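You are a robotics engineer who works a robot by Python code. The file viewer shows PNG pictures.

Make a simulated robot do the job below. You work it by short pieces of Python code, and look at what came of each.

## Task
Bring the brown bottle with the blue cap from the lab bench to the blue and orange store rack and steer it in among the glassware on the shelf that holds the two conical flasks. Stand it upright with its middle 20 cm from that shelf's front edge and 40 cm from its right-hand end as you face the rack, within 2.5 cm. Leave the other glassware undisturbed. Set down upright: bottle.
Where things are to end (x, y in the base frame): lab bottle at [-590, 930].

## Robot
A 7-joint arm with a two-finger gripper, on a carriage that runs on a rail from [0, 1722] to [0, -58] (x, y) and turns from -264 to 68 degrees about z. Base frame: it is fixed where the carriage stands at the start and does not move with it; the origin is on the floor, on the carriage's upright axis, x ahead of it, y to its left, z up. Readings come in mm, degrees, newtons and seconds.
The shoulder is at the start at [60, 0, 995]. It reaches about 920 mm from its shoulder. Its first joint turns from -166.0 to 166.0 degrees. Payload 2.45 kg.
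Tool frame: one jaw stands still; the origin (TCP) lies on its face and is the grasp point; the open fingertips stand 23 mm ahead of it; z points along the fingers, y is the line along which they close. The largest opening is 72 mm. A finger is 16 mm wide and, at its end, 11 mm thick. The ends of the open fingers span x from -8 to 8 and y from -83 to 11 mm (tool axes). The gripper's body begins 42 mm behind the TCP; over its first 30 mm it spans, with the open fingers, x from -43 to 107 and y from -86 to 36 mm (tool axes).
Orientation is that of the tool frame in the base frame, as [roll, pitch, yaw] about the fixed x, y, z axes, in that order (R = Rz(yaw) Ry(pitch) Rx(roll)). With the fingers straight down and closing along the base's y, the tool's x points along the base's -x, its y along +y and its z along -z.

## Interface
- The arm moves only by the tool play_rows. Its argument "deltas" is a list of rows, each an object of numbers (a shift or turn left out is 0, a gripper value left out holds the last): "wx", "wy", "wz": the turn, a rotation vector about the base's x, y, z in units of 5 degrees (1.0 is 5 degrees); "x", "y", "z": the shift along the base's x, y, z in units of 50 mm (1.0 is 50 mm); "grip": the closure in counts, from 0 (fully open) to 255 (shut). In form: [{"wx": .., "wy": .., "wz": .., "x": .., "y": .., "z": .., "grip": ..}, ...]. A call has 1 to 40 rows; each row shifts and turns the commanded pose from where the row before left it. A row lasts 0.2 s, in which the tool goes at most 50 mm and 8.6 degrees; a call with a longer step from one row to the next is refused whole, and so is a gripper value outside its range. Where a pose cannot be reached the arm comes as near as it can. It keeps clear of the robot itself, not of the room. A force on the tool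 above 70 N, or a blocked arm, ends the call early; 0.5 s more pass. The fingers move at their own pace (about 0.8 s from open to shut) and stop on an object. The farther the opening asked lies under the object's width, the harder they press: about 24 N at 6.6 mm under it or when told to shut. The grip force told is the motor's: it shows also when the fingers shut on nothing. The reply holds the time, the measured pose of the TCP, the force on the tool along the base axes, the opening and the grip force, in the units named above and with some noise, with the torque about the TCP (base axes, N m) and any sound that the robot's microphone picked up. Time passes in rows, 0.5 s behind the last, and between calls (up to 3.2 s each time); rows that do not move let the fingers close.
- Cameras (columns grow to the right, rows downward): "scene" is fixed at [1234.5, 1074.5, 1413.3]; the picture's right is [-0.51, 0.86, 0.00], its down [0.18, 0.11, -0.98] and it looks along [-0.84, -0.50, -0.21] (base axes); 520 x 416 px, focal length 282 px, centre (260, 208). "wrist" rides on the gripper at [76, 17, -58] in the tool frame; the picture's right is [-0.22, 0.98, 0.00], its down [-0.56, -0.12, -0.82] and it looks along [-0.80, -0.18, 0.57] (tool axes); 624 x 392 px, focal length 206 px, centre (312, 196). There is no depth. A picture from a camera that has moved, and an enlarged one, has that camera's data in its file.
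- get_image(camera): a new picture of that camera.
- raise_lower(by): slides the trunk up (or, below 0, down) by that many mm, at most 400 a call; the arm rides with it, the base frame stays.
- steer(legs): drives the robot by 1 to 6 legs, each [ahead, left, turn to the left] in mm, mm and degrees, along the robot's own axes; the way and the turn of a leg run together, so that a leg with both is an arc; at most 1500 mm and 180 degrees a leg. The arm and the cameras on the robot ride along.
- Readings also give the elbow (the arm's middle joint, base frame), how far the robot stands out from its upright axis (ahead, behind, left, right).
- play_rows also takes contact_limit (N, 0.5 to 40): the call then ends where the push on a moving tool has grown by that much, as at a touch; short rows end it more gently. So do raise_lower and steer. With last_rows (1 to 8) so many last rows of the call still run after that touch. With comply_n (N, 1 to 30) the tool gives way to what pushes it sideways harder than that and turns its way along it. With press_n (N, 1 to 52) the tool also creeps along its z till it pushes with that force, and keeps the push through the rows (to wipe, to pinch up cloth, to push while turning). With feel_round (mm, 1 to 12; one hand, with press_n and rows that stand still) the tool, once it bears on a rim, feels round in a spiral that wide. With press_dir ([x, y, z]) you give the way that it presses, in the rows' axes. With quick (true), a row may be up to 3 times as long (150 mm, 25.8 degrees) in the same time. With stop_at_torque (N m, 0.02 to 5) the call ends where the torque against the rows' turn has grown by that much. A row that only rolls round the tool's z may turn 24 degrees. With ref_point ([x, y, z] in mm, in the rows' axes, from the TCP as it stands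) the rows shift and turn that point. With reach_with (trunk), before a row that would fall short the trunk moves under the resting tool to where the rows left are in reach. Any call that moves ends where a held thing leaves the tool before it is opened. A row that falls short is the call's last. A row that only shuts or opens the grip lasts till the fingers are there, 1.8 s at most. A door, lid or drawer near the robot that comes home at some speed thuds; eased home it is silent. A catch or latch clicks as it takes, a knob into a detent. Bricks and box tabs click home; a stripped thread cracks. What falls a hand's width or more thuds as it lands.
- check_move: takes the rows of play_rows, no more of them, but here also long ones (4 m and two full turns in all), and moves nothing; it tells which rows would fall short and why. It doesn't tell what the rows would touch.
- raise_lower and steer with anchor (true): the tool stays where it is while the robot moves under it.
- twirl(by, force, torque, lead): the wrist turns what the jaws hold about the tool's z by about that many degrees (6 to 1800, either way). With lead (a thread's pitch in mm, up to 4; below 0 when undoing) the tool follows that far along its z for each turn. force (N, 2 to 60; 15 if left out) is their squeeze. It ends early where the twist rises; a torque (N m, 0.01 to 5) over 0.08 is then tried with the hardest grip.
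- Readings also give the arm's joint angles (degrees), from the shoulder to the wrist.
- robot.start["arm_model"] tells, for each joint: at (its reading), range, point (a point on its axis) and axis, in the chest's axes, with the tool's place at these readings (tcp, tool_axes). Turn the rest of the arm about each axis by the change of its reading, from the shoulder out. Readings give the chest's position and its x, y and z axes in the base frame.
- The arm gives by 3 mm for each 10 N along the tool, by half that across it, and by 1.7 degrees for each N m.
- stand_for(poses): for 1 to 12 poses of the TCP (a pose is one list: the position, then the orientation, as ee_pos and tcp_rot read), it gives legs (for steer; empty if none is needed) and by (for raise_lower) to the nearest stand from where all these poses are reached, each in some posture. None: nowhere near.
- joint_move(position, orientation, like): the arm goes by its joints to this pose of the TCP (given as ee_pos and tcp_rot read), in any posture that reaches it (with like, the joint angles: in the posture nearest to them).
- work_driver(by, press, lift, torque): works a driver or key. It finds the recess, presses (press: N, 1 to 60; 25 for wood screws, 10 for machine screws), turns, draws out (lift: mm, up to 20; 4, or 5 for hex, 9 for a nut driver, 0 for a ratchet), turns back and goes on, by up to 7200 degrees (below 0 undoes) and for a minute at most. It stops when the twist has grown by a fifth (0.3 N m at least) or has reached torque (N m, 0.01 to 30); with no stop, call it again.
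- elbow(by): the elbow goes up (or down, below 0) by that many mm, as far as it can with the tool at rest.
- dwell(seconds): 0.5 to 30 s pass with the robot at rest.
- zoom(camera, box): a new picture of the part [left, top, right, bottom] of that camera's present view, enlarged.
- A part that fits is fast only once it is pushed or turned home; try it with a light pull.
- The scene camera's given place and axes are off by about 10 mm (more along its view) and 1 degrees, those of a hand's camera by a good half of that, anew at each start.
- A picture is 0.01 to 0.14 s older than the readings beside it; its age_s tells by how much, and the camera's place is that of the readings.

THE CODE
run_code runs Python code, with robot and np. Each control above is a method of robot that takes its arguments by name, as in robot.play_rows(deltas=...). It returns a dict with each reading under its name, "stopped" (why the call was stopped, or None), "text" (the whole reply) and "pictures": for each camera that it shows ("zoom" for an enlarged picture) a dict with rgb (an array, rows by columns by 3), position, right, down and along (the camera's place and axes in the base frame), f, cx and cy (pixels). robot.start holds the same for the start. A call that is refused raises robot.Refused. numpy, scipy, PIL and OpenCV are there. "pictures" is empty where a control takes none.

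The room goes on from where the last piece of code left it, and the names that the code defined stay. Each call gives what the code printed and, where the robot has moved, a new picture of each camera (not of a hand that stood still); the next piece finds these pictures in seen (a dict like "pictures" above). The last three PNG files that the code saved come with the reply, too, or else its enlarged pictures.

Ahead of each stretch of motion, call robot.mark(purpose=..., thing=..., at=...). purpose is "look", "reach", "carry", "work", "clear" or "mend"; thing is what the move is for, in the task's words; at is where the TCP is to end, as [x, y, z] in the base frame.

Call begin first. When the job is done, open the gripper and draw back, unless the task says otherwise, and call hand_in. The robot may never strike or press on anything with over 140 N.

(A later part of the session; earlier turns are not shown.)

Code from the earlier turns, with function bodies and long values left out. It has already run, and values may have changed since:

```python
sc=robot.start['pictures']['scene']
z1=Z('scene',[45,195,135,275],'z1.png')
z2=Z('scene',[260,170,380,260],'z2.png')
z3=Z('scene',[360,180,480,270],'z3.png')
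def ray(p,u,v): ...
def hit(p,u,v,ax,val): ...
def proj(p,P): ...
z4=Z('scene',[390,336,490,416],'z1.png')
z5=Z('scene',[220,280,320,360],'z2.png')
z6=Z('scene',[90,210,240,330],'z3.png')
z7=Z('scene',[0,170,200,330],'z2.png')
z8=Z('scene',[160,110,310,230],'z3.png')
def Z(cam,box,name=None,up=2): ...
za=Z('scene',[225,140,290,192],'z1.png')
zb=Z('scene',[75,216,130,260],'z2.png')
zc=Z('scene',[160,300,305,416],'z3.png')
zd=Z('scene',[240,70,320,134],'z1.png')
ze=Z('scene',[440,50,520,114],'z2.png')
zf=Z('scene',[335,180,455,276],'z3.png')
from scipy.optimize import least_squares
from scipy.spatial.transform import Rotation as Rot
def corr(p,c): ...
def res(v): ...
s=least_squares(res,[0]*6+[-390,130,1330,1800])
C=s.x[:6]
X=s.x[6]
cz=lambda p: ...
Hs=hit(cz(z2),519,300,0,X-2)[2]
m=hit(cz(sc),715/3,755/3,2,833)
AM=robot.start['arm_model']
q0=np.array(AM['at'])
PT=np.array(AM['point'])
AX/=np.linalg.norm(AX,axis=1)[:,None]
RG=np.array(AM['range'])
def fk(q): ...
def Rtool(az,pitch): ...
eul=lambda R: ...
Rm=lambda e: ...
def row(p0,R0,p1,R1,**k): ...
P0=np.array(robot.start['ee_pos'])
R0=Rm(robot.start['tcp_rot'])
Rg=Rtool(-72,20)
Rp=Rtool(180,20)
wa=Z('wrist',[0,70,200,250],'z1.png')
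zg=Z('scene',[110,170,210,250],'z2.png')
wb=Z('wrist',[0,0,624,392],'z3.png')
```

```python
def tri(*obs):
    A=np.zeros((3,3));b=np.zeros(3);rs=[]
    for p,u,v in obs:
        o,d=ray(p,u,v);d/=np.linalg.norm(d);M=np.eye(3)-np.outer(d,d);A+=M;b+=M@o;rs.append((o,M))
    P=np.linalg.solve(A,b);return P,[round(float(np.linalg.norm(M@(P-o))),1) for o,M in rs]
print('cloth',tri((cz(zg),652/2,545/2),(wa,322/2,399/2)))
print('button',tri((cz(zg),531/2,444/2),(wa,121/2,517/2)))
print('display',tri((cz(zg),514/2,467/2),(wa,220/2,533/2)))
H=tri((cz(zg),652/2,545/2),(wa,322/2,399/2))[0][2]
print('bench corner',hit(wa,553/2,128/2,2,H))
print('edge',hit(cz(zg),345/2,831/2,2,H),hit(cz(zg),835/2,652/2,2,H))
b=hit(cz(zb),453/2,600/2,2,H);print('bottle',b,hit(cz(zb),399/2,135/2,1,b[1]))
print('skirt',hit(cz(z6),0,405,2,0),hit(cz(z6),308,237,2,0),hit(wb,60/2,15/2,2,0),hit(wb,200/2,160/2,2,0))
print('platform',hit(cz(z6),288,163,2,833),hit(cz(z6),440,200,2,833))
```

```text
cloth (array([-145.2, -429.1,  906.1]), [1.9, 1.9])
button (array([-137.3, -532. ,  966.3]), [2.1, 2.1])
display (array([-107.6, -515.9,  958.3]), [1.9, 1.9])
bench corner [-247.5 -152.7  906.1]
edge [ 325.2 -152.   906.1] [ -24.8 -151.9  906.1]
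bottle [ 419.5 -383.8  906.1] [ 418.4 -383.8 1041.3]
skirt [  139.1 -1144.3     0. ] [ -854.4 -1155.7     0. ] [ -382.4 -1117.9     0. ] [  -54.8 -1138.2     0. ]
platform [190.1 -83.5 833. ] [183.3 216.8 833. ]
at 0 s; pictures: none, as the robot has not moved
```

```python
print('col',hit(wb,520/2,512/2,2,1210),hit(wb,100/2,543/2,2,1210),tri((wb,520/2,512/2),(cz(za),296/2,738/2)))
print('mast base',tri((wb,658/2,245/2),(cz(sc),715/3,755/3)))
for n,uv in dict(pouch=(500,720),beaker=(375,525),rod=(645,530)).items(): print(n,hit(cz(zb),uv[0]/2,uv[1]/2,2,904))
for n,uv in dict(sampleA=(140,260),petri=(135,378),press=(147,325)).items(): print(n,hit(cz(z1),*uv,2,904))
Rz=lambda a:Rot.from_euler('z',a,degrees=True).as_matrix()
def ik(P,R,yc,h,qs,zc=995,w=0.02):
    Pc=Rz(-h)@(np.array(P,float)-[0,yc,zc]);Rc=Rz(-h)@R
    def f(q):
        p,r,_=fk(q);return np.r_[p-Pc,np.degrees(Rot.from_matrix(r@Rc.T).as_rotvec())*5,(q-qs)*w]
    s=least_squares(f,np.clip(qs,RG[:,0]+.1,RG[:,1]-.1),bounds=(RG[:,0],RG[:,1]))
    return s.x,round(float(np.linalg.norm(s.fun[:6])),1)
for az,pi in[(-90,20),(-90,30),(-100,25),(-60,20),(-25,20)]:
    R=Rtool(az,pi)
    for qs in([-45,20,0,90,-90,50,-90],[-45,20,0,90,90,50,90],[-45,20,0,90,-90,-50,-90],[-45,20,0,90,90,-50,90]):
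        G=np.array([392,-388,1027.])
        print(az,pi,ik(G,R,200,-90,np.array(qs,float)),ik(G-R[:,2]*130+[0,0,40],R,200,-90,np.array(qs,float)))
```

```text
col [-236.3  146.4 1210. ] [-238.3  -57.  1210. ] (array([-206. ,  131.2, 1198.3]), [0.5, 0.5])
mast base (array([-64. , 186.5, 829.6]), [4.1, 4.1])
pouch [ 464.8 -289.1  904. ]
beaker [ 389.7 -471.4  904. ]
rod [ 353.2 -398.3  904. ]
sampleA [ 477.4 -584.1  904. ]
petri [ 641.4 -267.2  904. ]
press [ 571.6 -385.5  904. ]
-90 20 (array([ -48. ,   37.4,   -0.5,   98.3, -121.4,   54.1,  -59.5]), 0.0) (array([ -58.1,   22. ,    1.2,  109. , -111.6,   63.6,  -70.5]), 0.0)
-90 20 (array([-88.4,  60.8, -71.8,  98.4, 121. ,   0.2, 120.7]), 0.0) (array([-81.5,  24.3, -29.2, 109. , 104.5, -49.9, 140.2]), 0.0)
-90 20 (array([ -67.6,   40.7,  -29.8,   98.4, -110.4,   36.2,  -48.4]), 0.0) (array([ -78.3,   23.6,  -25. ,  109. , -103.3,   52. ,  -66.6]), 0.0)
-90 20 (array([-47.2,  37.4,   0.6,  98.3,  87.3, -54.7, 149.1]), 0.0) (array([-58.9,  22. ,   0.1, 109. , 102.9, -63.2, 143.8]), 0.0)
-90 30 (array([ -46.5,   36. ,    0.1,   94.9, -102.9,   45.4,  -72.6]), 0.0) (array([-54.1,  20. ,   3.3, 102.2, -93. ,  57.2, -87. ]), 0.0)
-90 30 (array([-68.4,  40.1, -33.4,  94.9, 111.8, -25.5, 121.5]), 0.0) (array([-71.3,  20.9, -19.1, 102.2, 121.6, -48.7, 118.3]), 0.0)
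-90 30 (array([-66. ,  39.1, -29.5,  94.9, -84.6,  27.9, -70.7]), 0.0) (array([-69.9,  20.7, -17.3, 102.2, -84.8,  49.5, -87.1]), 0.0)
-90 30 (array([-46.7,  36. ,  -0.2,  94.9, 100.8, -45.3, 131. ]), 0.0) (array([-54.9,  20. ,   2.3, 102.2, 117.7, -56.8, 123.3]), 0.0)
-100 25 (array([ -51.7,   39.3,   -4.2,   91.3, -102.2,   57.1,  -72.3]), 0.0) (array([-61.3,  26.2,  -1.1,  96.6, -96.8,  71.3, -84.7]), 0.0)
-100 25 (array([-71.8,  44.3, -36.5,  91.3, 120.9, -36.9, 126.7]), 0.0) (array([-81. ,  28.7, -29.2,  96.6, 129.2, -58.1, 126.2]), 0.0)
-100 25 (array([-69.6,  43.3, -32.8,  91.3, -81.6,  39.3, -71.5]), 0.0) (array([-78.7,  28.2, -25.9,  96.6, -83.9,  59.7, -84.6]), 0.0)
-100 25 (array([-52.1,  39.3,  -4.8,  91.3, 108.4, -56.7, 138. ]), 0.0) (array([-62.4,  26.3,  -2.7,  96.6, 123. , -70.6, 134.4]), 0.0)
-60 20 (array([ -15.8,   36.8,   32.2,  107.6, -161.9,   44.1,  -49.5]), 0.0) (array([ -21.4,   12.5,   23.3,  125.4, -159.1,   36.1,  -35.5]), 0.0)
-60 20 (array([-79.4,  49.8, -62.1, 107.6, 144.1,  40.7,  51.2]), 0.0) (array([-103.4,   39.7,  -86.4,  125.4,  130.7,   42. ,   57.7]), 0.0)
-60 20 (array([ -77.2,   47. ,  -57.5,  107.6,  -12.2,  -38.8, -114.8]), 0.0) (array([-102.8,   35.9,  -83. ,  125.4,  -24.5,  -38.7, -108. ]), 0.0)
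-60 20 (array([-12.5,  38.2,  37.2, 107.6,  43.2, -45.9, 149.7]), 0.0) (array([-20.3,  12.7,  24.6, 125.4,  39.8, -36.3, 162.5]), 0.0)
-25 20 (array([ -20.4,   36. ,   10.1,  102.1,  -49.8,  -42.4, -134.3]), 0.0) (array([ -11.6,   18.2,    7. ,  115.5,  -61.7,  -51.1, -119.2]), 0.0)
-25 20 (array([-37.3,  36.3, -14. , 102.1, 105.5,  55. ,  29.2]), 0.0) (array([-27.1,  18.4, -11.9, 115.5,  90.4,  57.9,  34. ]), 0.0)
-25 20 (array([ -35.2,   36. ,  -10.9,  102.1,  -46.1,  -53.3, -123.3]), 0.0) (array([ -27.1,   18.4,  -11.9,  115.5,  -58.6,  -57.9, -115.1]), 0.0)
-25 20 (array([-20.7,  35.9,   9.6, 102.1, 108.1,  42.7,  23.9]), 0.0) (array([-11. ,  18.2,   7.8, 115.5,  91.4,  50.9,  33.9]), 0.0)
at 0 s; pictures: none, as the robot has not moved
```

```python
from scipy.optimize import minimize
def spheres(q):
    p,R,pts=fk(q);S=[]
    for s in np.linspace(0.3,1,5):S.append((pts[1]+(pts[3]-pts[1])*s,65))
    for s in np.linspace(0.15,1,7):S.append((pts[3]+(pts[5]-pts[3])*s,58))
    for o,r in(([0,0,-130],45),([0,0,-85],48),([0,-60,-60],38),([0,10,-60],40),([88,17,-68],28),([0,5,10],15),([0,-77,10],15),([0,5,-20],15),([0,-77,-20],15)):S.append((p+R@o,r))
    return np.array([s[0] for s in S]),np.array([s[1] for s in S])
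def boxd(P,lo,hi):return np.linalg.norm(np.maximum(np.maximum(lo-P,P-hi),0),axis=1)
def clear(q):
    P,r=spheres(q)
    d1=boxd(P,np.array([-62,186,-160]),np.array([-62,186,450]))-30-r
    d2=boxd(P,np.array([-95,140,440]),np.array([0,222,540]))-r
    d3=boxd(P,np.array([-210,-105,-900]),np.array([-110,135,205]))-r
    return min(d1.min(),d2.min(),d3.min())
print(clear(q0))
PITCH=20
Rg=Rtool(-90,PITCH)
B=np.array([415,-388.]);G=np.array([B[0]-36,B[1],1027.])
PRE=G-Rg[:,2]*130+[0,0,25]
q1,e=ik(PRE,Rg,200,-90,np.array([-62,22,-5,109,-110,62,-70.]));print(PRE,q1,e)
ss=np.linspace(0,1,41)
def qpath(v,ss=ss):
    a=q0+(q1-q0)/3+v[:7];b=q0+(q1-q0)*2/3+v[7:]
    return np.array([(1-s)**3*q0+3*s*(1-s)**2*a+3*s*s*(1-s)*b+s**3*q1 for s in ss])
s2=np.linspace(0,1,21)
def cost(v):
    Q=qpath(v,s2);F=[fk(q) for q in Q]
    r=[np.diff(np.array([f[0] for f in F]),axis=0).ravel()/10,np.diff(Q,axis=0).ravel()/2]
    need=np.minimum(60,clear(q0)+s2*250)
    r.append(np.maximum(0,need-np.array([clear(q) for q in Q]))*2)
    r.append(np.maximum(0,45-Q[:,5]));r.append(np.maximum(0,38-Q[:,3])*2)
    return np.concatenate(r)
v0=np.zeros(14);v0[[1,3,8,10]]=[-50,-100,-20,-60];v0[0]=-20
s=least_squares(cost,v0,max_nfev=25);V=s.x
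Q=qpath(V)
for q in Q[::2]:print(q,fk(q)[0],round(clear(q)))
F=[fk(q) for q in Q]
print(sum(np.linalg.norm(F[i+1][0]-F[i][0]) for i in range(40)),sum(np.degrees(Rot.from_matrix(F[i+1][1]@F[i][1].T).magnitude()) for i in range(40)))
```

```text
2.6110350468002252
[ 379.  -265.8 1096.5] [ -61.8   22.    -4.6  112.3 -112.9   60.8  -65.3] 0.0
[-127.2    7.3   27.    92.   -33.2   97.9  124.7] [-299.   199.7  206.7] 3
[-132.1    0.2   25.5   80.   -34.7   91.2  120.8] [-322.9  184.   333.2] 15
[-135.2   -5.9   23.3   70.3  -36.4   85.8  116. ] [-305.1  162.1  450.6] 37
[-136.6  -11.1   20.6   62.8  -38.2   81.6  110.3] [-259.   143.8  546.2] 69
[-136.5  -15.3   17.5   57.1  -40.2   78.3  103.8] [-199.1  133.   616.5] 67
[-135.   -18.7   14.    53.3  -42.4   75.8   96.5] [-136.5  130.   663.5] 60
[-132.4  -21.2   10.3   51.2  -44.8   74.2   88.5] [-77.7 134.3 691.4] 60
[-128.8  -22.8    6.5   50.6  -47.5   73.1   79.9] [-24.8 145.  704.4] 72
[-124.3  -23.7    2.8   51.3  -50.4   72.6   70.6] [ 22.6 161.4 705.5] 79
[-119.1  -23.7   -0.9   53.3  -53.5   72.4   60.9] [ 67.  182.6 696.6] 97
[-113.4  -23.    -4.4   56.3  -57.    72.5   50.6] [110.8 206.8 678.8] 73
[-107.3  -21.5   -7.6   60.3  -60.8   72.7   40. ] [156.3 231.8 652.6] 60
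[-101.   -19.2  -10.4   65.   -65.    72.9   28.9] [204.4 254.8 618.2] 74
[-94.6 -16.3 -12.6  70.3 -69.5  73.1  17.6] [254.3 273.8 576.3] 60
[-88.3 -12.7 -14.2  76.1 -74.4  73.    6.1] [304.5 287.8 527.5] 65
[-82.3  -8.4 -15.   82.2 -79.7  72.5  -5.7] [352.4 297.3 472.9] 69
[-76.7  -3.5 -15.1  88.5 -85.4  71.6 -17.6] [395.7 304.6 412.9] 69
[-71.7   2.  -14.1  94.8 -91.5  70.1 -29.5] [432.1 313.1 347.2] 67
[-67.4   8.1 -12.1 101.  -98.2  67.9 -41.5] [458.9 326.6 274.7] 61
[ -64.1   14.8   -9.   106.9 -105.3   64.8  -53.4] [472.4 348.2 193.3] 75
[ -61.8   22.    -4.6  112.3 -112.9   60.8  -65.3] [465.8 379.  101.5] 103
1550.8866909563778 409.37878769261664
at 0 s; pictures: none, as the robot has not moved
```

```python
def ikm(P,R,yc,h,qs,zc=995):
    Pc=Rz(-h)@(np.array(P,float)-[0,yc,zc]);Rc=Rz(-h)@R
    def f(q):
        p,r,_=fk(q);m=np.minimum(q-RG[:,0],RG[:,1]-q)
        return np.r_[p-Pc,np.degrees(Rot.from_matrix(r@Rc.T).as_rotvec())*5,np.maximum(0,25-m)*0.05,(q-qs)*0.002]
    s=least_squares(f,np.array(qs,float),bounds=(RG[:,0],RG[:,1]))
    pts=fk(s.x)[2]@Rz(h).T+[0,yc,zc]
    return s.x,round(float(np.linalg.norm(s.fun[:6])),1),pts[3],pts[5]
qs=[-145,-12,135,110,100,50,30]
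for az in(-45,-35,-25,-10):
  for pi in(20,30):
    R=Rtool(az,pi);G=np.r_[B,1027]+R[:,1]*30
    print(az,pi,*ikm(G,R,0,0,qs)[:2],*ikm(G-R[:,2]*110+[0,0,30],R,0,0,qs)[:2])
print()
for y2,h in((1150,-100),(1250,-90),(1350,-85)):
  for az in(-170,-155,-140,-125):
    for pi in (25,):
        R=Rtool(az,pi);T=np.array([-590,930,1067.])+R[:,1]*23
        print(y2,h,az,pi,*ikm(T,R,y2,h,[-145,-32,125,100,120,50,30]))
```

```text
-45 20 [-160.9  -26.   137.9  132.7  140.8   57.3   13.1] 0.0 [-160.    -0.4  142.8  144.9  149.5   42.3    1. ] 0.0
-45 30 [-160.8  -22.8  138.7  128.8  135.    39.7   26.4] 0.0 [-159.6    3.2  145.6  137.   146.5   18.1   17. ] 0.0
-35 20 [-157.7  -28.1  135.8  130.3  122.6   65.9   17.3] 0.0 [-155.1   -4.1  137.1  141.4  117.7   51.5   16.4] 0.0
-35 30 [-158.3  -25.   136.3  126.6  115.5   49.8   31.6] 0.0 [-156.5   -0.1  139.5  134.1  103.9   31.2   42.4] 0.0
-25 20 [-155.2  -31.   133.4  126.8  106.8   76.3   18.6] 0.0 [-150.9  -10.2  132.2  135.9   94.2   66.7   21.7] 0.0
-25 30 [-156.   -27.8  134.1  123.3  100.2   61.3   32.3] 0.0 [-152.9   -5.6  134.7  129.3   83.1   49.3   44.5] 0.0
-10 20 [-152.1  -36.3  130.5  119.7   86.6   93.6   15.8] 0.0 [-145.7  -21.6  126.9  125.    70.    93.7   17.4] 0.0
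-10 30 [-153.1  -33.   131.2  116.8   81.8   79.7   28.1] 0.0 [-148.1  -16.4  128.9  119.6   64.1   78.1   35.4] 0.0

1150 -100 -170 25 [-153.3  -30.8  128.4  115.4  142.    31.3   39.5] 0.0 [-170.9  925.9 1331.6] [-431.9  981.2 1143.8]
1150 -100 -155 25 [-147.8  -32.5  127.4  113.4  115.7   49.3   45.2] 0.0 [-192.8  935.1 1324.7] [-450.6 1020.4 1143.8]
1150 -100 -140 25 [-143.4  -37.   124.5  108.6   97.1   70.5   42.7] 0.0 [-222.1  933.9 1306.1] [-478.7 1053.4 1143.8]
1150 -100 -125 25 [-139.1  -42.6  122.1  101.4   82.3   92.1   35.4] 0.0 [-255.7  933.4 1280.1] [-514.4 1078.  1143.8]
1250 -90 -170 25 [-155.   -39.3  122.5  106.5  144.    22.1   54.7] 0.0 [-144.5  956.2 1296.2] [-431.9  981.2 1143.8]
1250 -90 -155 25 [-147.5  -37.4  126.7  106.2  123.2   38.8   54.1] 0.0 [-168.4  983.1 1303.4] [-450.6 1020.4 1143.8]
1250 -90 -140 25 [-143.   -40.8  124.1  102.7  105.1   60.    52.4] 0.0 [-194.5  984.2 1288.4] [-478.7 1053.4 1143.8]
1250 -90 -125 25 [-138.2  -45.4  122.    96.4   91.3   81.3   46. ] 0.0 [-226.2  985.5 1265.6] [-514.4 1078.  1143.8]
1350 -85 -170 25 [-154.7  -45.6  123.8   94.4  140.4    8.9   73.1] 0.0 [-130.5 1015.5 1263.9] [-431.9  981.2 1143.8]
1350 -85 -155 25 [-149.   -43.4  127.    95.7  125.1   27.4   67.8] 0.0 [-152.  1038.  1274.1] [-450.6 1020.4 1143.8]
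1350 -85 -140 25 [-144.8  -45.6  124.7   93.6  109.7   48.8   64.3] 0.0 [-175.4 1042.3 1263.6] [-478.7 1053.4 1143.8]
1350 -85 -125 25 [-140.1  -49.4  122.5   88.1   97.9   70.3   57.8] 0.0 [-205.5 1045.  1243.4] [-514.4 1078.  1143.8]
at 0 s; pictures: none, as the robot has not moved
```

```python
from scipy.interpolate import CubicSpline,PchipInterpolator
def path(W,n,ease=(.2,.25)):
    W=np.array(W,float)
    d=np.r_[0,np.cumsum(np.sqrt((np.diff(W[:,:3],axis=0)**2).sum(1)+((np.diff(W[:,3:],axis=0)*4)**2).sum(1)))]
    sp=PchipInterpolator(d/d[-1],W)
    t=(np.arange(n)+.5)/n
    v=np.sin(np.pi/2*np.minimum(1,np.minimum(t/ease[0],(1-t)/ease[1])))
    s=np.r_[0,np.cumsum(v)]/v.sum()
    return [(w[:3],Rtool(w[3],w[4])) for w in sp(s)]
def rows_of(ps,**k):
    r=[row(*ps[i],*ps[i+1],**k) for i in range(len(ps)-1)]
    print('max step',round(max(np.linalg.norm([a['x'],a['y'],a['z']]) for a in r)*50,1),round(max(np.linalg.norm([a['wx'],a['wy'],a['wz']]) for a in r)*5,1))
    return r
AZ,PITCH=335,25
Rg=Rtool(AZ,PITCH);G=np.r_[B,1027]+Rg[:,1]*34
PRE=G-Rg[:,2]*115+[0,0,20];print(G,PRE)
W=[[*P0,180,90],[-258,160,1250,186,90],[-215,50,1292,206,88],[-130,-125,1300,246,78],[10,-275,1255,288,58],[165,-350,1180,320,37],[*PRE,AZ,PITCH]]
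ps=path(W,36);rows=rows_of(ps,grip=0)
q=q0.copy()
for p,R in ps:
    q,e=ik(p,R,0,0,q);S,r=spheres(q);i=np.argmin(S[:,0]-r)
    print(p,q,e,round(clear(q)),'minx',round(S[i,0]-r[i]),'top z',round(S[i,2]+r[i]+995))
print(robot.check_move(deltas=rows+[row(PRE,Rg,G,Rg),row(G,Rg,G+[0,0,70],Rg)])['text'])
```

```text
[ 400.6 -418.8 1027. ] [ 306.2 -374.8 1095.6]
max step 34.3 6.7
[-299.2  197.8 1201.5] [-127.3    7.2   27.1   92.2  -33.1   97.8  124.9] 0.0 3 minx -415 top z 1298
[-296.6  196.1 1204.7] [-127.2    6.7   27.1   92.2  -33.1   98.4  124.2] 0.0 4 minx -413 top z 1301
[-288.9  190.7 1213.9] [-126.8    5.2   27.    92.2  -33.2  100.1  122.1] 0.0 -1 minx -405 top z 1310
[-277.2  181.3 1228.1] [-126.3    2.9   26.8   92.2  -33.4  102.8  118.7] 0.0 -2 minx -394 top z 1324
[-263.5  167.3 1244. ] [-126.1    0.1   26.6   92.3  -33.7  106.2  114.3] 0.0 4 minx -381 top z 1340
[-250.9  147.9 1257.9] [-126.4   -2.9   26.5   92.8  -33.8  109.2  109.7] 0.0 7 minx -368 top z 1354
[-239.8  121.6 1271.5] [-127.4   -6.1   26.6   93.2  -33.7  112.2  104.7] 0.0 22 minx -357 top z 1368
[-229.7   91.  1283.3] [-129.2   -9.3   26.8   93.8  -33.3  115.    99.8] 0.0 39 minx -345 top z 1381
[-219.2   60.3 1290.7] [-131.3  -12.4   26.9   94.8  -32.3  116.9   95.3] 0.0 57 minx -333 top z 1389
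[-207.2   31.9 1293.5] [-133.6  -15.4   26.7   96.4  -30.8  117.9   91.1] 0.0 68 minx -317 top z 1393
[-195.2    3.6 1295.5] [-136.2  -18.3   26.5   97.9  -29.1  118.7   87.2] 0.0 70 minx -301 top z 1397
[-182.9  -24.6 1297.1] [-139.2  -20.8   26.3   99.1  -27.1  119.4   83.6] 0.0 72 minx -283 top z 1401
[-170.2  -52.2 1298.4] [-142.2  -23.1   26.3  100.1  -25.   120.1   80.2] 0.0 73 minx -264 top z 1404
[-156.8  -79.1 1299.3] [-145.4  -25.1   26.4  101.   -22.6  120.7   77.1] 0.0 74 minx -243 top z 1408
[-142.6 -104.8 1299.9] [-148.5  -26.9   26.6  101.8  -20.1  121.2   74.3] 0.0 75 minx -222 top z 1411
[-127.3 -129.1 1300. ] [-151.6  -28.5   26.9  102.5  -17.5  121.7   71.7] 0.0 78 minx -199 top z 1413
[-110.6 -152.8 1298.1] [-154.4  -30.1   27.3  103.6  -14.3  121.7   69.3] 0.0 86 minx -175 top z 1414
[ -92.6 -176.2 1293.9] [-157.   -31.7   28.   105.1  -10.3  121.3   67. ] 0.0 97 minx -149 top z 1413
[ -73.4 -198.9 1287.7] [-159.4  -33.3   28.9  107.    -5.9  120.6   64.7] 0.0 113 minx -126 top z 1517
[ -53.3 -220.6 1280.2] [-161.6  -34.9   30.   109.1   -1.1  119.8   62.3] 0.0 130 minx -113 top z 1506
[ -32.4 -240.9 1271.9] [-163.7  -36.2   31.3  111.3    3.8  119.    59.7] 0.0 140 minx -100 top z 1493
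[ -10.8 -259.4 1263.1] [-164.   -38.1   33.1  113.5    8.3  120.1   55.1] 0.0 152 minx -88 top z 1480
[  11.2 -275.8 1254.5] [-164.   -39.9   34.9  115.6   12.2  122.1   49.9] 0.0 161 minx -77 top z 1466
[  34.  -290.9 1245.3] [-164.   -41.7   36.9  117.7   15.9  124.6   44.4] 0.0 172 minx -67 top z 1451
[  57.9 -305.2 1234.5] [-164.   -43.5   39.3  120.1   19.4  127.6   38.6] 0.0 173 minx -56 top z 1434
[  82.8 -318.5 1222.6] [-164.   -45.2   42.1  122.4   22.7  131.    32.6] 0.0 170 minx -46 top z 1414
[ 108.6 -330.4 1209.6] [-164.   -47.1   45.2  124.7   25.7  134.9   26.5] 0.0 170 minx -34 top z 1393
[ 135.2 -340.8 1195.8] [-164.   -49.2   48.6  126.9   28.1  139.5   20.4] 0.0 174 minx -21 top z 1372
[ 162.4 -349.3 1181.4] [-164.   -51.8   51.9  128.8   29.5  145.1   14. ] 0.0 182 minx -6 top z 1349
[ 189.6 -356.2 1166.5] [-164.   -55.1   55.   130.4   29.5  152.3    7. ] 0.0 193 minx 12 top z 1327
[ 216.3 -362.  1151.1] [-164.   -58.8   57.9  131.7   26.9  162.2   -2.1] 0.0 199 minx 30 top z 1305
[ 241.1 -366.7 1136.2] [-164.   -60.3   62.4  131.9   30.5  164.    -4.6] 8.2 201 minx 42 top z 1284
[ 263.1 -370.2 1122.7] [-164.   -61.3   66.8  131.7   34.9  164.    -5.4] 16.2 203 minx 54 top z 1264
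[ 281.3 -372.5 1111.3] [-164.   -62.1   70.4  131.3   38.5  164.    -6. ] 22.5 204 minx 64 top z 1247
[ 294.9 -373.8 1102.7] [-164.   -62.7   73.   130.9   41.1  164.    -6.4] 27.2 205 minx 71 top z 1235
[ 303.3 -374.6 1097.4] [-164.   -63.1   74.6  130.7   42.7  164.    -6.7] 30.1 205 minx 76 top z 1227
[ 306.2 -374.8 1095.6] [-164.   -63.2   75.2  130.6   43.2  164.    -6.8] 31.0 205 minx 78 top z 1225
would fall short: row 31, 32, 33, 34, 35, 36, 37, 38 (row 31: joint 1, 6 at its end (1 is at the shoulder); short by 29.0 mm and 3.0 degrees; another posture of the arm reaches the last pose; with reach_with the robot looks for a place from which the rows are in reach)
at 0 s; pictures: scene, wrist
```

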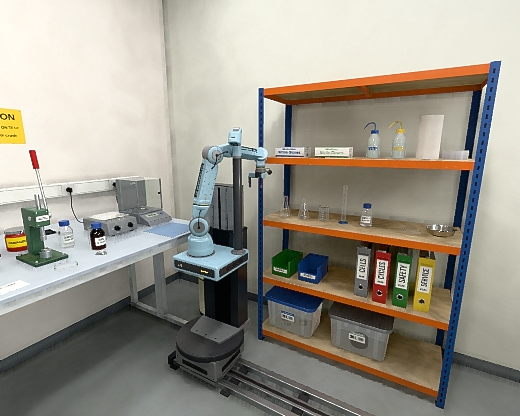

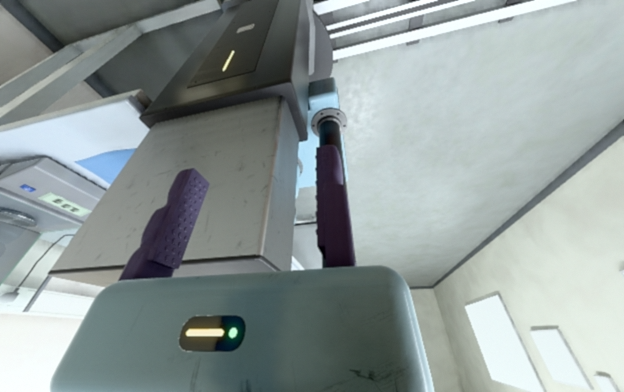

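```python
qpre=ikm(PRE,Rg,0,0,qs)[0];print(qpre)
W=[[*P0,180,90],[-268,165,1240,183,90],[-240,95,1300,196,88],[-222,0,1330,214,84]]
ps=path(W,11,ease=(.35,.25));rows=rows_of(ps,grip=0)
q=q0.copy()
def show(q,tag=''):
    S,r=spheres(q);i=np.argmin(S[:,0]-r);p,R,pts=fk(q)
    print(tag,p+[0,0,995],q,round(clear(q)),'minx',round(S[i,0]-r[i]),'y',round(S[i,1]),'topz',round(S[i,2]+r[i]+995),'miny',round((S[:,1]-r).min()),'z',np.round(R[:,2],2).tolist())
for p,R in ps:
    q,e=ik(p,R,0,0,q);show(q)
qa=q.copy();a=fk(qa)[0];b=fk(qpre)[0];u=(b-a)/np.linalg.norm(b-a)
for s in np.linspace(0,1,11):
    qq=qa+(qpre-qa)*s;d=fk(qq)[0]-a;show(qq,round(np.linalg.norm(d-u*(d@u))))
for s in np.linspace(0,1,31):
    p,R,_=fk(qa+(qpre-qa)*s);q,e=ik(p+[0,0,995],R,0,0,q)
print('rows-only end',q,e)
print(robot.check_move(deltas=rows)['text'])
print('balance',hit(cz(zg),420/2,583/2,2,908),hit(cz(zg),645/2,527/2,2,908),hit(cz(zg),520/2,87/2,1,-555),hit(cz(zg),272/2,114/2,1,-545))
print('hotplate',hit(cz(zb),655/2,385/2,2,912),hit(cz(zg),287/2,608/2,2,912),hit(cz(zb),540/2,90/2,1,-480))
```

```text
[-151.1   -8.7  132.6  133.5   89.9   59.5   30. ]
max step 31.1 5.1
 [-299.2  197.8 1201.5] [-127.3    7.2   27.1   92.2  -33.1   97.8  124.9] 3 minx -415 y 215 topz 1298 miny -48 z [0.0, -0.0, -1.0]
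 [-295.   194.3 1206.1] [-127.2    6.3   27.1   92.3  -33.1   98.6  124.1] 3 minx -411 y 211 topz 1302 miny -49 z [-0.0, 0.0, -1.0]
 [-283.7  184.  1218.9] [-126.8    4.    27.    92.7  -33.   100.9  121.7] -1 minx -400 y 199 topz 1315 miny -53 z [-0.0, 0.0, -1.0]
 [-269.8  167.8 1237.1] [-126.6    0.9   26.9   92.7  -33.3  104.6  118. ] 3 minx -387 y 181 topz 1333 miny -58 z [-0.0, 0.0, -1.0]
 [-258.7  147.7 1257.7] [-126.9   -1.9   27.1   91.8  -34.1  109.   113.4] 8 minx -376 y 156 topz 1354 miny -63 z [-0.0, -0.0, -1.0]
 [-249.7  126.2 1278.3] [-127.7   -4.4   27.2   90.5  -34.8  113.4  107.9] 18 minx -366 y 128 topz 1376 miny -73 z [-0.01, -0.0, -1.0]
 [-242.4  103.5 1295.3] [-128.8   -6.6   27.3   89.4  -35.1  117.   102.8] 33 minx -358 y 99 topz 1394 miny -86 z [-0.03, -0.01, -1.0]
 [-236.1   79.7 1307.1] [-130.2   -8.7   27.6   88.9  -34.9  119.5   98.8] 45 minx -350 y 68 topz 1407 miny -97 z [-0.04, -0.01, -1.0]
 [-230.4   54.6 1317.3] [-131.9  -10.5   27.9   88.5  -34.4  121.7   95.3] 59 minx -342 y 37 topz 1419 miny -107 z [-0.06, -0.02, -1.0]
 [-225.7   28.6 1325.2] [-133.7  -12.2   28.6   88.2  -33.4  123.2   92.3] 75 minx -334 y 4 topz 1428 miny -116 z [-0.07, -0.04, -1.0]
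 [-222.9    7.9 1329.1] [-135.2  -13.2   29.3   88.1  -32.3  123.7   90.6] 88 minx -328 y -21 topz 1433 miny -121 z [-0.08, -0.05, -1.0]
 [-222.    0. 1330.] [-135.7  -13.6   29.6   88.2  -31.7  123.7   90.1] 93 minx -326 y -31 topz 1435 miny -123 z [-0.09, -0.06, -0.99]
0 [-222.    0. 1330.] [-135.7  -13.6   29.6   88.2  -31.7  123.7   90.1] 93 minx -326 y -31 topz 1435 miny -123 z [-0.09, -0.06, -0.99]
81 [-233.8  -88.5 1298. ] [-137.3  -13.1   39.9   92.7  -19.5  117.3   84.1] 77 minx -323 y -136 topz 1407 miny -164 z [-0.04, -0.2, -0.98]
145 [-220.5 -177.  1267.5] [-138.8  -12.6   50.2   97.2   -7.4  110.9   78.1] 80 minx -292 y -232 topz 1384 miny -260 z [0.05, -0.32, -0.95]
191 [-184.1 -258.8 1239.6] [-140.4  -12.1   60.5  101.8    4.8  104.4   72.1] 114 minx -273 y -183 topz 1459 miny -339 z [0.17, -0.42, -0.89]
214 [-128.7 -328.  1214.9] [-141.9  -11.6   70.8  106.3   16.9   98.    66.1] 115 minx -243 y -240 topz 1421 miny -400 z [0.31, -0.49, -0.82]
217 [ -59.8 -380.8 1193.3] [-143.4  -11.2   81.1  110.9   29.1   91.6   60.1] 116 minx -199 y -287 topz 1384 miny -441 z [0.45, -0.52, -0.73]
200 [  17.  -415.3 1174.1] [-145.   -10.7   91.4  115.4   41.3   85.2   54.1] 117 minx -145 y -321 topz 1348 miny -465 z [0.57, -0.52, -0.64]
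168 [  96.2 -431.  1156.1] [-146.5  -10.2  101.7  119.9   53.4   78.7   48.1] 119 minx -84 y -341 topz 1314 miny -472 z [0.67, -0.5, -0.55]
121 [ 173.3 -428.6 1137.8] [-148.1   -9.7  112.   124.5   65.6   72.3   42.1] 120 minx -20 y -344 topz 1283 miny -464 z [0.74, -0.47, -0.48]
65 [ 244.4 -409.3 1117.9] [-149.6   -9.2  122.3  129.    77.7   65.9   36. ] 122 minx 12 y -21 topz 1179 miny -442 z [0.79, -0.43, -0.44]
0 [ 306.2 -374.8 1095.6] [-151.1   -8.7  132.6  133.5   89.9   59.5   30. ] 124 minx 14 y -20 topz 1179 miny -408 z [0.82, -0.38, -0.42]
rows-only end [-164.   -12.   117.1  133.5   88.1   65.1   29.9] 0.0
every row is in reach
balance [  -0.8 -488.4  908. ] [-176.8 -470.   908. ] [-169.6 -555.  1211.8] [  35.3 -545.  1214.3]
hotplate [ 281.8 -501.9  912. ] [  89.3 -501.5  912. ] [ 320.2 -480.  1019.3]
at 0 s; pictures: scene, wrist
```

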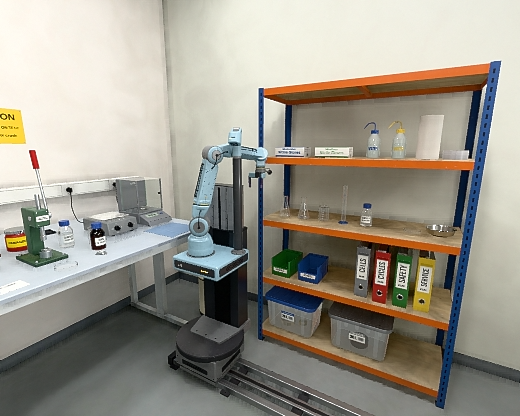

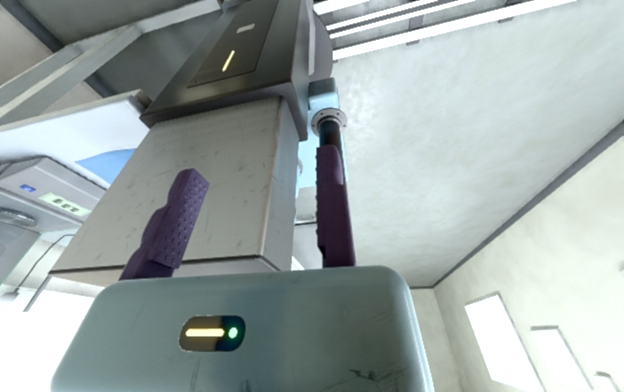

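```python
from scipy.spatial.transform import Slerp
def timed(dense,n,ease=(.15,.2),wr=4):
    P=np.array([d[0] for d in dense]);Rs=Rot.from_matrix([d[1] for d in dense])
    dd=np.hypot(np.linalg.norm(np.diff(P,axis=0),axis=1),wr*np.degrees((Rs[1:]*Rs[:-1].inv()).magnitude()))
    d=np.r_[0,np.cumsum(dd+1e-9)];d/=d[-1]
    t=(np.arange(n)+.5)/n
    v=np.sin(np.pi/2*np.minimum(1,np.minimum(t/ease[0],(1-t)/ease[1])))
    s=np.clip(np.r_[0,np.cumsum(v)]/v.sum(),0,1);sl=Slerp(d,Rs)
    return [(np.array([np.interp(x,d,P[:,k]) for k in range(3)]),sl(x).as_matrix()) for x in s]
qst=ik(P0,R0,0,0,q0)[0]
qb=ik([-260,155,1226],Rtool(183,90),0,0,qst)[0]
qc=ik([-240,70,1290],Rtool(196,88),0,0,qb+[0,0,5,0,0,0,0])[0]
qe=ik(PRE,Rg,0,0,np.array([-160,-10,122,133,88,63,30.]))[0]
qd=qc+(qe-qc)*0.4+[0,-6,0,-3,0,0,0]
K=np.array([qst,qb,qc,qd,qe]);Pk=np.array([fk(k)[0] for k in K]);d=np.r_[0,np.cumsum(np.linalg.norm(np.diff(Pk,axis=0),axis=1))]
sp=PchipInterpolator(d/d[-1],K)
dense=[(fk(q)[0]+[0,0,995],fk(q)[1]) for q in sp(np.linspace(0,1,200))]
ps=timed(dense,34,ease=(.2,.22));ps[0]=(P0,R0);ps[-1]=(PRE,Rg);rows=rows_of(ps,grip=0)
q=q0.copy()
for p,R in ps:
    q,e=ik(p,R,0,0,q);show(q,e)
for s in np.linspace(0,1,5):
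    q,e=ik(PRE+(G-PRE)*s,Rg,0,0,q);print('in',q,e)
q,e=ik(G+[0,0,80],Rg,0,0,q);print('lift',q,e)
y2,h2=1330,-76
Pa=Rz(h2)@(G+[0,0,80])+[0,y2,0];Rp=Rtool(-140,25);T=np.array([-590,930,1067.])+Rp[:,1]*23
pp=path([[*Pa,AZ-360+h2,25],[*T,-140,25]],8)
for p,R in pp:
    q,e=ik(p,R,y2,h2,q);print('place',p,q,e)
rel=lambda p,R:(Rz(-h2)@(p-[0,y2,0]),Rz(-h2)@R)
print(robot.check_move(deltas=rows+[row(PRE,Rg,G,Rg),row(G,Rg,G+[0,0,80],Rg),row(G+[0,0,80],Rg,*rel(T,Rp))])['text'])
```

```text
max step 41.3 8.4
0.0 [-299.2  197.8 1201.5] [-127.3    7.2   27.1   92.1  -33.2   98.   124.8] 3 minx -415 y 215 topz 1297 miny -48 z [0.0, -0.0, -1.0]
0.0 [-295.4  194.6 1203.2] [-127.2    6.5   27.1   92.7  -32.9   98.2  124.5] 4 minx -412 y 211 topz 1299 miny -49 z [0.0, -0.0, -1.0]
0.0 [-284.8  184.5 1208. ] [-126.8    4.3   27.    94.2  -32.2   98.8  123.2] 2 minx -401 y 201 topz 1304 miny -53 z [0.0, -0.0, -1.0]
0.0 [-269.5  167.4 1216.5] [-126.6    0.9   26.9   96.3  -31.2  100.1  121. ] 8 minx -386 y 182 topz 1312 miny -58 z [0.0, -0.0, -1.0]
0.0 [-255.4  146.4 1234.9] [-126.8   -2.8   26.8   96.7  -31.   103.1  117.1] 12 minx -372 y 157 topz 1331 miny -65 z [-0.01, 0.0, -1.0]
0.0 [-247.4  119.4 1259. ] [-127.9   -5.7   27.2   95.   -31.6  108.4  112.9] 24 minx -364 y 125 topz 1356 miny -81 z [-0.02, -0.0, -1.0]
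0.0 [-241.6   87.8 1281.7] [-129.7   -8.    28.    92.9  -32.5  113.8  108.4] 44 minx -357 y 87 topz 1380 miny -94 z [-0.03, -0.01, -1.0]
0.0 [-240.6   57.8 1291.9] [-132.1   -9.6   29.4   92.3  -32.6  115.3  103.6] 63 minx -354 y 44 topz 1391 miny -104 z [-0.04, -0.0, -1.0]
0.0 [-243.3   26.9 1292.3] [-134.7  -10.7   31.1   92.8  -30.9  114.3  100.2] 66 minx -353 y 1 topz 1393 miny -109 z [-0.06, -0.01, -1.0]
0.0 [-245.8   -6.  1289.5] [-137.3  -11.4   33.    93.6  -28.   112.8   97.8] 64 minx -350 y -41 topz 1392 miny -113 z [-0.07, -0.04, -1.0]
0.0 [-246.8  -40.  1284.7] [-139.9  -11.8   35.    94.6  -24.6  110.9   96. ] 60 minx -345 y -82 topz 1390 miny -117 z [-0.08, -0.07, -0.99]
0.0 [-245.7  -74.5 1278.6] [-142.3  -12.1   37.1   95.7  -20.8  108.7   94.6] 58 minx -337 y -122 topz 1386 miny -150 z [-0.08, -0.12, -0.99]
0.0 [-242.1 -109.4 1271.7] [-144.7  -12.1   39.4   96.9  -16.7  106.3   93.4] 57 minx -327 y -161 topz 1382 miny -189 z [-0.07, -0.17, -0.98]
0.0 [-235.7 -144.1 1264. ] [-147.1  -12.1   41.8   98.1  -12.5  103.7   92.3] 58 minx -314 y -198 topz 1377 miny -226 z [-0.06, -0.22, -0.97]
0.0 [-226.5 -178.6 1255.9] [-149.4  -11.8   44.3   99.4   -8.1  100.9   91.3] 75 minx -299 y -234 topz 1372 miny -262 z [-0.03, -0.27, -0.96]
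0.0 [-214.3 -212.3 1247.5] [-151.7  -11.4   46.9  100.8   -3.6   97.9   90.4] 95 minx -281 y -267 topz 1366 miny -295 z [-0.0, -0.32, -0.95]
0.0 [-199.1 -244.9 1238.9] [-154.   -10.9   49.6  102.2    0.9   94.7   89.3] 110 minx -263 y -178 topz 1466 miny -327 z [0.04, -0.37, -0.93]
0.0 [-180.9 -276.1 1230.2] [-156.2  -10.1   52.5  103.6    5.3   91.4   88.2] 115 minx -253 y -202 topz 1453 miny -356 z [0.08, -0.41, -0.91]
0.0 [-159.7 -305.4 1221.4] [-158.6   -9.2   55.5  105.     9.7   88.    86.8] 114 minx -241 y -224 topz 1440 miny -383 z [0.13, -0.45, -0.88]
0.0 [-135.7 -332.2 1212.6] [-160.9   -8.1   58.5  106.5   13.9   84.5   85.2] 112 minx -227 y -246 topz 1427 miny -406 z [0.19, -0.48, -0.86]
0.0 [-108.8 -356.7 1203.7] [-163.4   -6.7   61.8  108.    18.    80.7   83.7] 110 minx -211 y -266 topz 1412 miny -427 z [0.25, -0.5, -0.83]
0.0 [ -79.3 -378.6 1194.6] [-164.    -5.3   66.8  109.6   22.5   76.8   81.7] 109 minx -193 y -285 topz 1398 miny -445 z [0.31, -0.52, -0.8]
0.0 [ -47.4 -397.8 1185.4] [-164.    -3.5   72.8  111.4   26.9   72.3   80. ] 106 minx -173 y -302 topz 1382 miny -460 z [0.37, -0.53, -0.76]
0.0 [ -13.1 -413.7 1176.1] [-164.     0.2   80.6  113.2   30.3   65.7   80.3] 96 minx -150 y -317 topz 1366 miny -471 z [0.43, -0.53, -0.73]
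4.6 [  24.1 -422.3 1168. ] [-164.     5.9   90.   115.8   32.3   56.2   83.2] 81 minx -123 y -325 topz 1351 miny -474 z [0.49, -0.54, -0.69]
11.9 [  63.8 -425.1 1161.3] [-164.     0.2   90.   118.8   43.8   59.2   71. ] 99 minx -93 y -327 topz 1337 miny -472 z [0.54, -0.54, -0.65]
0.0 [ 100.4 -438.7 1147.9] [-148.4  -10.2  102.3  119.5   53.8   71.7   55. ] 120 minx -69 y -346 topz 1315 miny -483 z [0.61, -0.51, -0.6]
0.0 [ 140.6 -438.2 1138.3] [-150.1  -11.2  105.4  121.8   60.2   71.1   49.7] 123 minx -38 y -348 topz 1298 miny -479 z [0.66, -0.5, -0.56]
0.0 [ 180.3 -432.7 1128.8] [-152.5  -11.9  108.1  124.3   66.5   70.4   44.8] 125 minx -7 y -347 topz 1281 miny -470 z [0.71, -0.47, -0.52]
0.0 [ 217.  -422.9 1119.9] [-155.5  -12.5  110.2  126.7   72.3   69.6   40.4] 128 minx 18 y -22 topz 1178 miny -458 z [0.75, -0.45, -0.49]
0.0 [ 248.7 -410.3 1111.8] [-158.5  -12.8  111.9  128.9   77.6   68.7   36.7] 130 minx 20 y -21 topz 1178 miny -445 z [0.78, -0.43, -0.46]
0.0 [ 273.9 -397.  1105. ] [-161.4  -12.9  113.2  130.8   81.9   67.8   33.7] 132 minx 22 y -20 topz 1178 miny -431 z [0.8, -0.41, -0.44]
0.0 [ 291.9 -385.4 1099.9] [-163.7  -12.9  114.1  132.3   85.1   67.    31.6] 132 minx 22 y -19 topz 1178 miny -419 z [0.81, -0.4, -0.43]
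0.0 [ 302.6 -377.5 1096.7] [-164.   -12.3  116.3  133.2   87.4   65.6   30.4] 132 minx 22 y -18 topz 1178 miny -411 z [0.82, -0.39, -0.42]
0.0 [ 306.2 -374.8 1095.6] [-164.   -12.   117.1  133.5   88.1   65.1   29.9] 131 minx 21 y -18 topz 1178 miny -408 z [0.82, -0.38, -0.42]
in [-164.   -12.   117.1  133.5   88.1   65.1   29.9] 0.0
in [-162.3  -18.   119.7  132.    91.8   68.8   27.8] 0.0
in [-161.2  -23.3  122.1  130.    95.3   71.4   26.7] 0.0
in [-160.6  -28.1  124.3  127.6   98.7   73.    26.3] 0.0
in [-160.2  -32.7  126.2  124.7  101.9   73.9   26.5] 0.0
lift [-164.   -22.2  123.6  119.3   93.9   61.7   41.6] 0.0
place [-309.5  839.9 1107. ] [-164.   -22.2  123.6  119.3   93.9   61.7   41.6] 0.0
place [-330.   847.4 1104.2] [-161.9  -23.7  123.1  118.5   94.7   62.2   41.9] 0.0
place [-373.4  863.3 1098.3] [-157.5  -27.1  122.3  116.3   96.5   63.    43.2] 0.0
place [-417.   879.2 1092.4] [-153.2  -30.7  121.7  113.5   98.6   63.3   45.2] 0.0
place [-460.6  895.1 1086.5] [-149.   -34.5  121.2  110.   100.9   62.7   48.2] 0.0
place [-504.2  911.  1080.6] [-144.9  -38.5  120.8  105.9  103.3   61.4   52. ] 0.0
place [-547.8  926.8 1074.7] [-140.9  -42.6  120.4  101.   105.6   59.1   56.9] 0.0
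place [-588.1  941.5 1069.3] [-137.2  -46.4  120.2   95.8  107.5   56.    62.3] 0.0
place [-604.8  947.6 1067. ] [-135.6  -48.   120.1   93.4  108.2   54.5   64.9] 0.0
every row is in reach
at 0 s; pictures: scene, wrist
```

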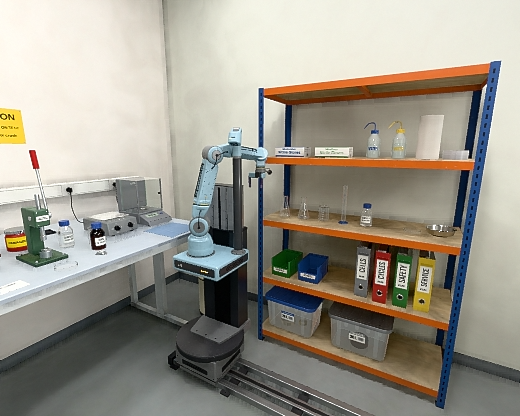

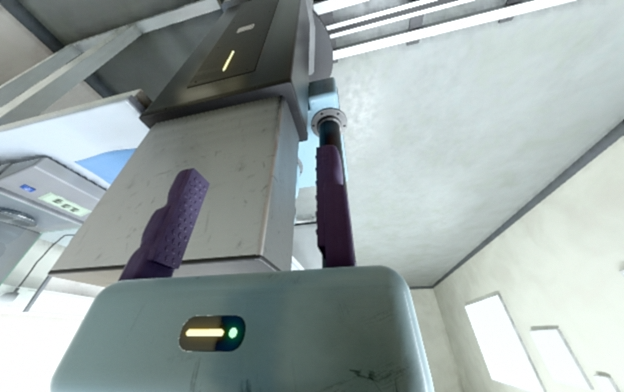

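```python
W=[[*P0,180,90],[-260,155,1226,183,90],[-238,65,1290,197,88],[-215,-110,1292,230,80]]
ps=path(W,13,ease=(.35,.15));rows=rows_of(ps,grip=0)
q=q0.copy()
for p,R in ps:
    q,e=ik(p,R,0,0,q);show(q,e)
def jcheck(qa,qb,verbose=True):
    a=fk(qa)[0];b=fk(qb)[0];u=(b-a)/np.linalg.norm(b-a);dev=0;my=0;cl=999
    for s in np.linspace(0,1,11):
        qq=qa+(qb-qa)*s;d=fk(qq)[0]-a;dev=max(dev,np.linalg.norm(d-u*(d@u)));S,r=spheres(qq);my=min(my,(S[:,1]-r).min());cl=min(cl,clear(qq))
    print('dev',dev,'miny',my,'clear',cl);return dev<180 and my>-490 and cl>40
ck=robot.check_move(deltas=rows)['text'];print(ck)
if jcheck(q,qpre) and ck.startswith('every'):
    robot.mark(purpose='reach',thing='brown bottle with the blue cap',at=G.round().tolist())
    r=robot.play_rows(deltas=rows);print(r['text'])
    if not r['stopped'] and jcheck(np.array(r['joint angles']),qpre):
        r=robot.joint_move(position=PRE.tolist(),orientation=eul(Rg).tolist(),like=qpre.tolist());print(r['text'])
```

```text
max step 38.0 6.3
0.0 [-299.2  197.8 1201.5] [-127.3    7.2   27.1   92.2  -33.1   97.8  124.9] 3 minx -415 y 215 topz 1298 miny -48 z [0.0, -0.0, -1.0]
0.0 [-294.2  193.5 1203.8] [-127.1    6.2   27.1   92.9  -32.7   98.   124.4] 3 minx -410 y 210 topz 1300 miny -50 z [0.0, 0.0, -1.0]
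0.0 [-280.1  180.9 1210.7] [-126.6    3.3   26.9   94.9  -31.7   98.8  122.6] 2 minx -396 y 196 topz 1307 miny -54 z [0.0, 0.0, -1.0]
0.0 [-263.2  161.2 1222.2] [-126.5   -0.5   26.7   96.8  -30.9  100.8  119.6] 11 minx -380 y 174 topz 1318 miny -61 z [0.0, 0.0, -1.0]
0.0 [-253.2  136.2 1240.7] [-127.3   -3.7   27.1   96.5  -31.3  104.8  116.1] 16 minx -370 y 145 topz 1337 miny -69 z [-0.0, -0.0, -1.0]
0.0 [-246.1  109.  1266.2] [-128.6   -6.2   27.7   94.2  -32.5  110.5  111.1] 31 minx -363 y 112 topz 1363 miny -84 z [-0.01, -0.0, -1.0]
0.0 [-240.8   81.  1286. ] [-130.3   -8.3   28.3   92.4  -33.2  114.8  106.5] 48 minx -357 y 76 topz 1384 miny -96 z [-0.03, -0.01, -1.0]
0.0 [-235.8   52.3 1290.3] [-132.1  -10.6   29.2   93.3  -31.7  115.4  104. ] 65 minx -350 y 40 topz 1390 miny -108 z [-0.04, -0.01, -1.0]
0.0 [-230.9   23.1 1290.9] [-134.1  -12.8   30.1   94.6  -29.5  115.   102.1] 66 minx -342 y 4 topz 1392 miny -119 z [-0.05, -0.02, -1.0]
0.0 [-226.3   -6.7 1291.4] [-136.2  -14.6   31.2   95.6  -27.1  114.4  100.3] 66 minx -334 y -33 topz 1394 miny -128 z [-0.07, -0.04, -1.0]
0.0 [-222.2  -37.  1291.7] [-138.4  -16.1   32.6   96.3  -24.5  113.6   98.6] 67 minx -326 y -70 topz 1397 miny -134 z [-0.09, -0.06, -0.99]
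0.0 [-218.6  -68.  1291.9] [-140.7  -17.1   34.3   96.7  -21.7  112.6   97.1] 68 minx -316 y -107 topz 1399 miny -146 z [-0.1, -0.09, -0.99]
0.0 [-215.9  -97.5 1292. ] [-142.8  -17.5   36.2   96.6  -19.   111.4   96. ] 68 minx -308 y -142 topz 1401 miny -170 z [-0.11, -0.12, -0.99]
0.0 [-215. -110. 1292.] [-143.7  -17.6   37.1   96.5  -17.8  110.8   95.5] 68 minx -304 y -156 topz 1402 miny -184 z [-0.11, -0.13, -0.98]
every row is in reach
dev 168.38966045602317 miny -476.20120002414285 clear 67.81060651907531
clock: 3.1
ee_pos: [-215.5, -109.4, 1291.4]
tcp_rot: [-179.8, -9.8, -130.0]
contact_force: [-0.4, -0.3, -0.3]
torque: [-0.03, 0.01, -0.02]
finger_gap: 71.9
grasp_force: 0.1
joint angles: [-140.5, -18.3, 38.7, 96.5, -17.4, 111.9, 93.5]
elbow: [121.1, -79.3, 1387.1]
joints allow a turn about the tool's z of: [150.0, -270.0]
trunk travel left (down, up): [-478.0, 112.0]
robot x, y, heading: [1.3, -3.1, 0.1]
stands out: [218.0, 298.0, 1932.0, 268.0]
chest position: [0.2, 0.7, 994.9]
chest axes: [[1.0, 0.0, 0.0], [0.0, 1.0, -0.0001], [0.0, 0.0001, 1.0]]
dev 170.88788026074198 miny -476.534903330312 clear 67.7186135942109
clock: 7.3
ee_pos: [305.1, -374.6, 1094.8]
tcp_rot: [-179.7, -64.8, -25.3]
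contact_force: [0.0, -0.8, -0.3]
torque: [-0.01, 0.01, -0.01]
finger_gap: 71.9
grasp_force: 0.2
joint angles: [-151.2, -8.6, 132.6, 133.5, 89.6, 59.3, 30.5]
elbow: [123.5, -64.0, 1392.6]
trunk travel left (down, up): [-478.0, 112.0]
robot x, y, heading: [1.3, -3.1, 0.1]
stands out: [363.0, 228.0, 1932.0, 398.0]
chest position: [0.2, 0.7, 995.0]
chest axes: [[1.0, 0.0, 0.0], [0.0, 1.0, -0.0001], [0.0, 0.0001, 1.0]]
at 7 s; pictures: scene, wrist
```

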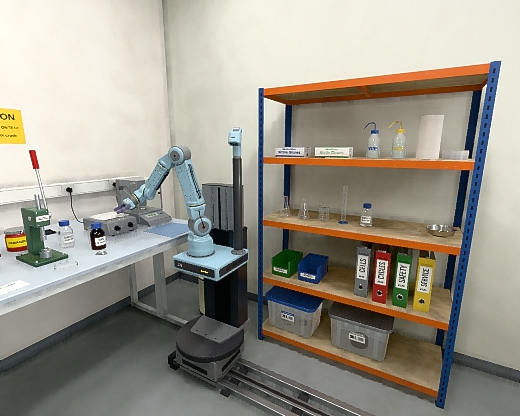

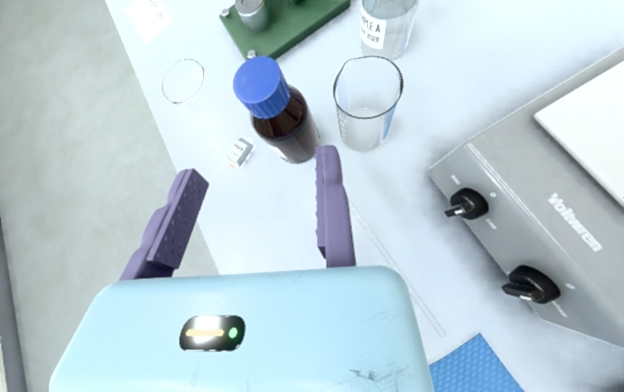

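```python
rpre=r
wc=Z('wrist',[160,40,420,203],'z1.png')
zh=Z('scene',[80,190,165,258],'z2.png')
wd=Z('wrist',[200,45,330,127],'z3.png')
Pm=np.array(r['ee_pos']);Rmm=Rm(r['tcp_rot'])
for o in([8,0,23],[8,11,23],[-8,0,23],[8,-72,23],[-8,-72,23],[8,-83,23]):print(o,proj(wc,Pm+Rmm@o)*2,proj(cz(zh),Pm+Rmm@o)*2)
print(Rmm.T@(wc['position']-Pm))
```

```text
[8, 0, 23] [726.4 507.6] [383.7 248.3]
[8, 11, 23] [828.8 490.2] [379.8 244. ]
[-8, 0, 23] [755.7 608.5] [404.2 277.9]
[8, -72, 23] [139.5 607.7] [410.9 277.7]
[-8, -72, 23] [223.1 689. ] [432.  308.3]
[8, -83, 23] [ 60.8 621.1] [415.2 282.4]
[ 78.2  16.  -58.8]
at 7 s; pictures: z1.png, z2.png, z3.png
```

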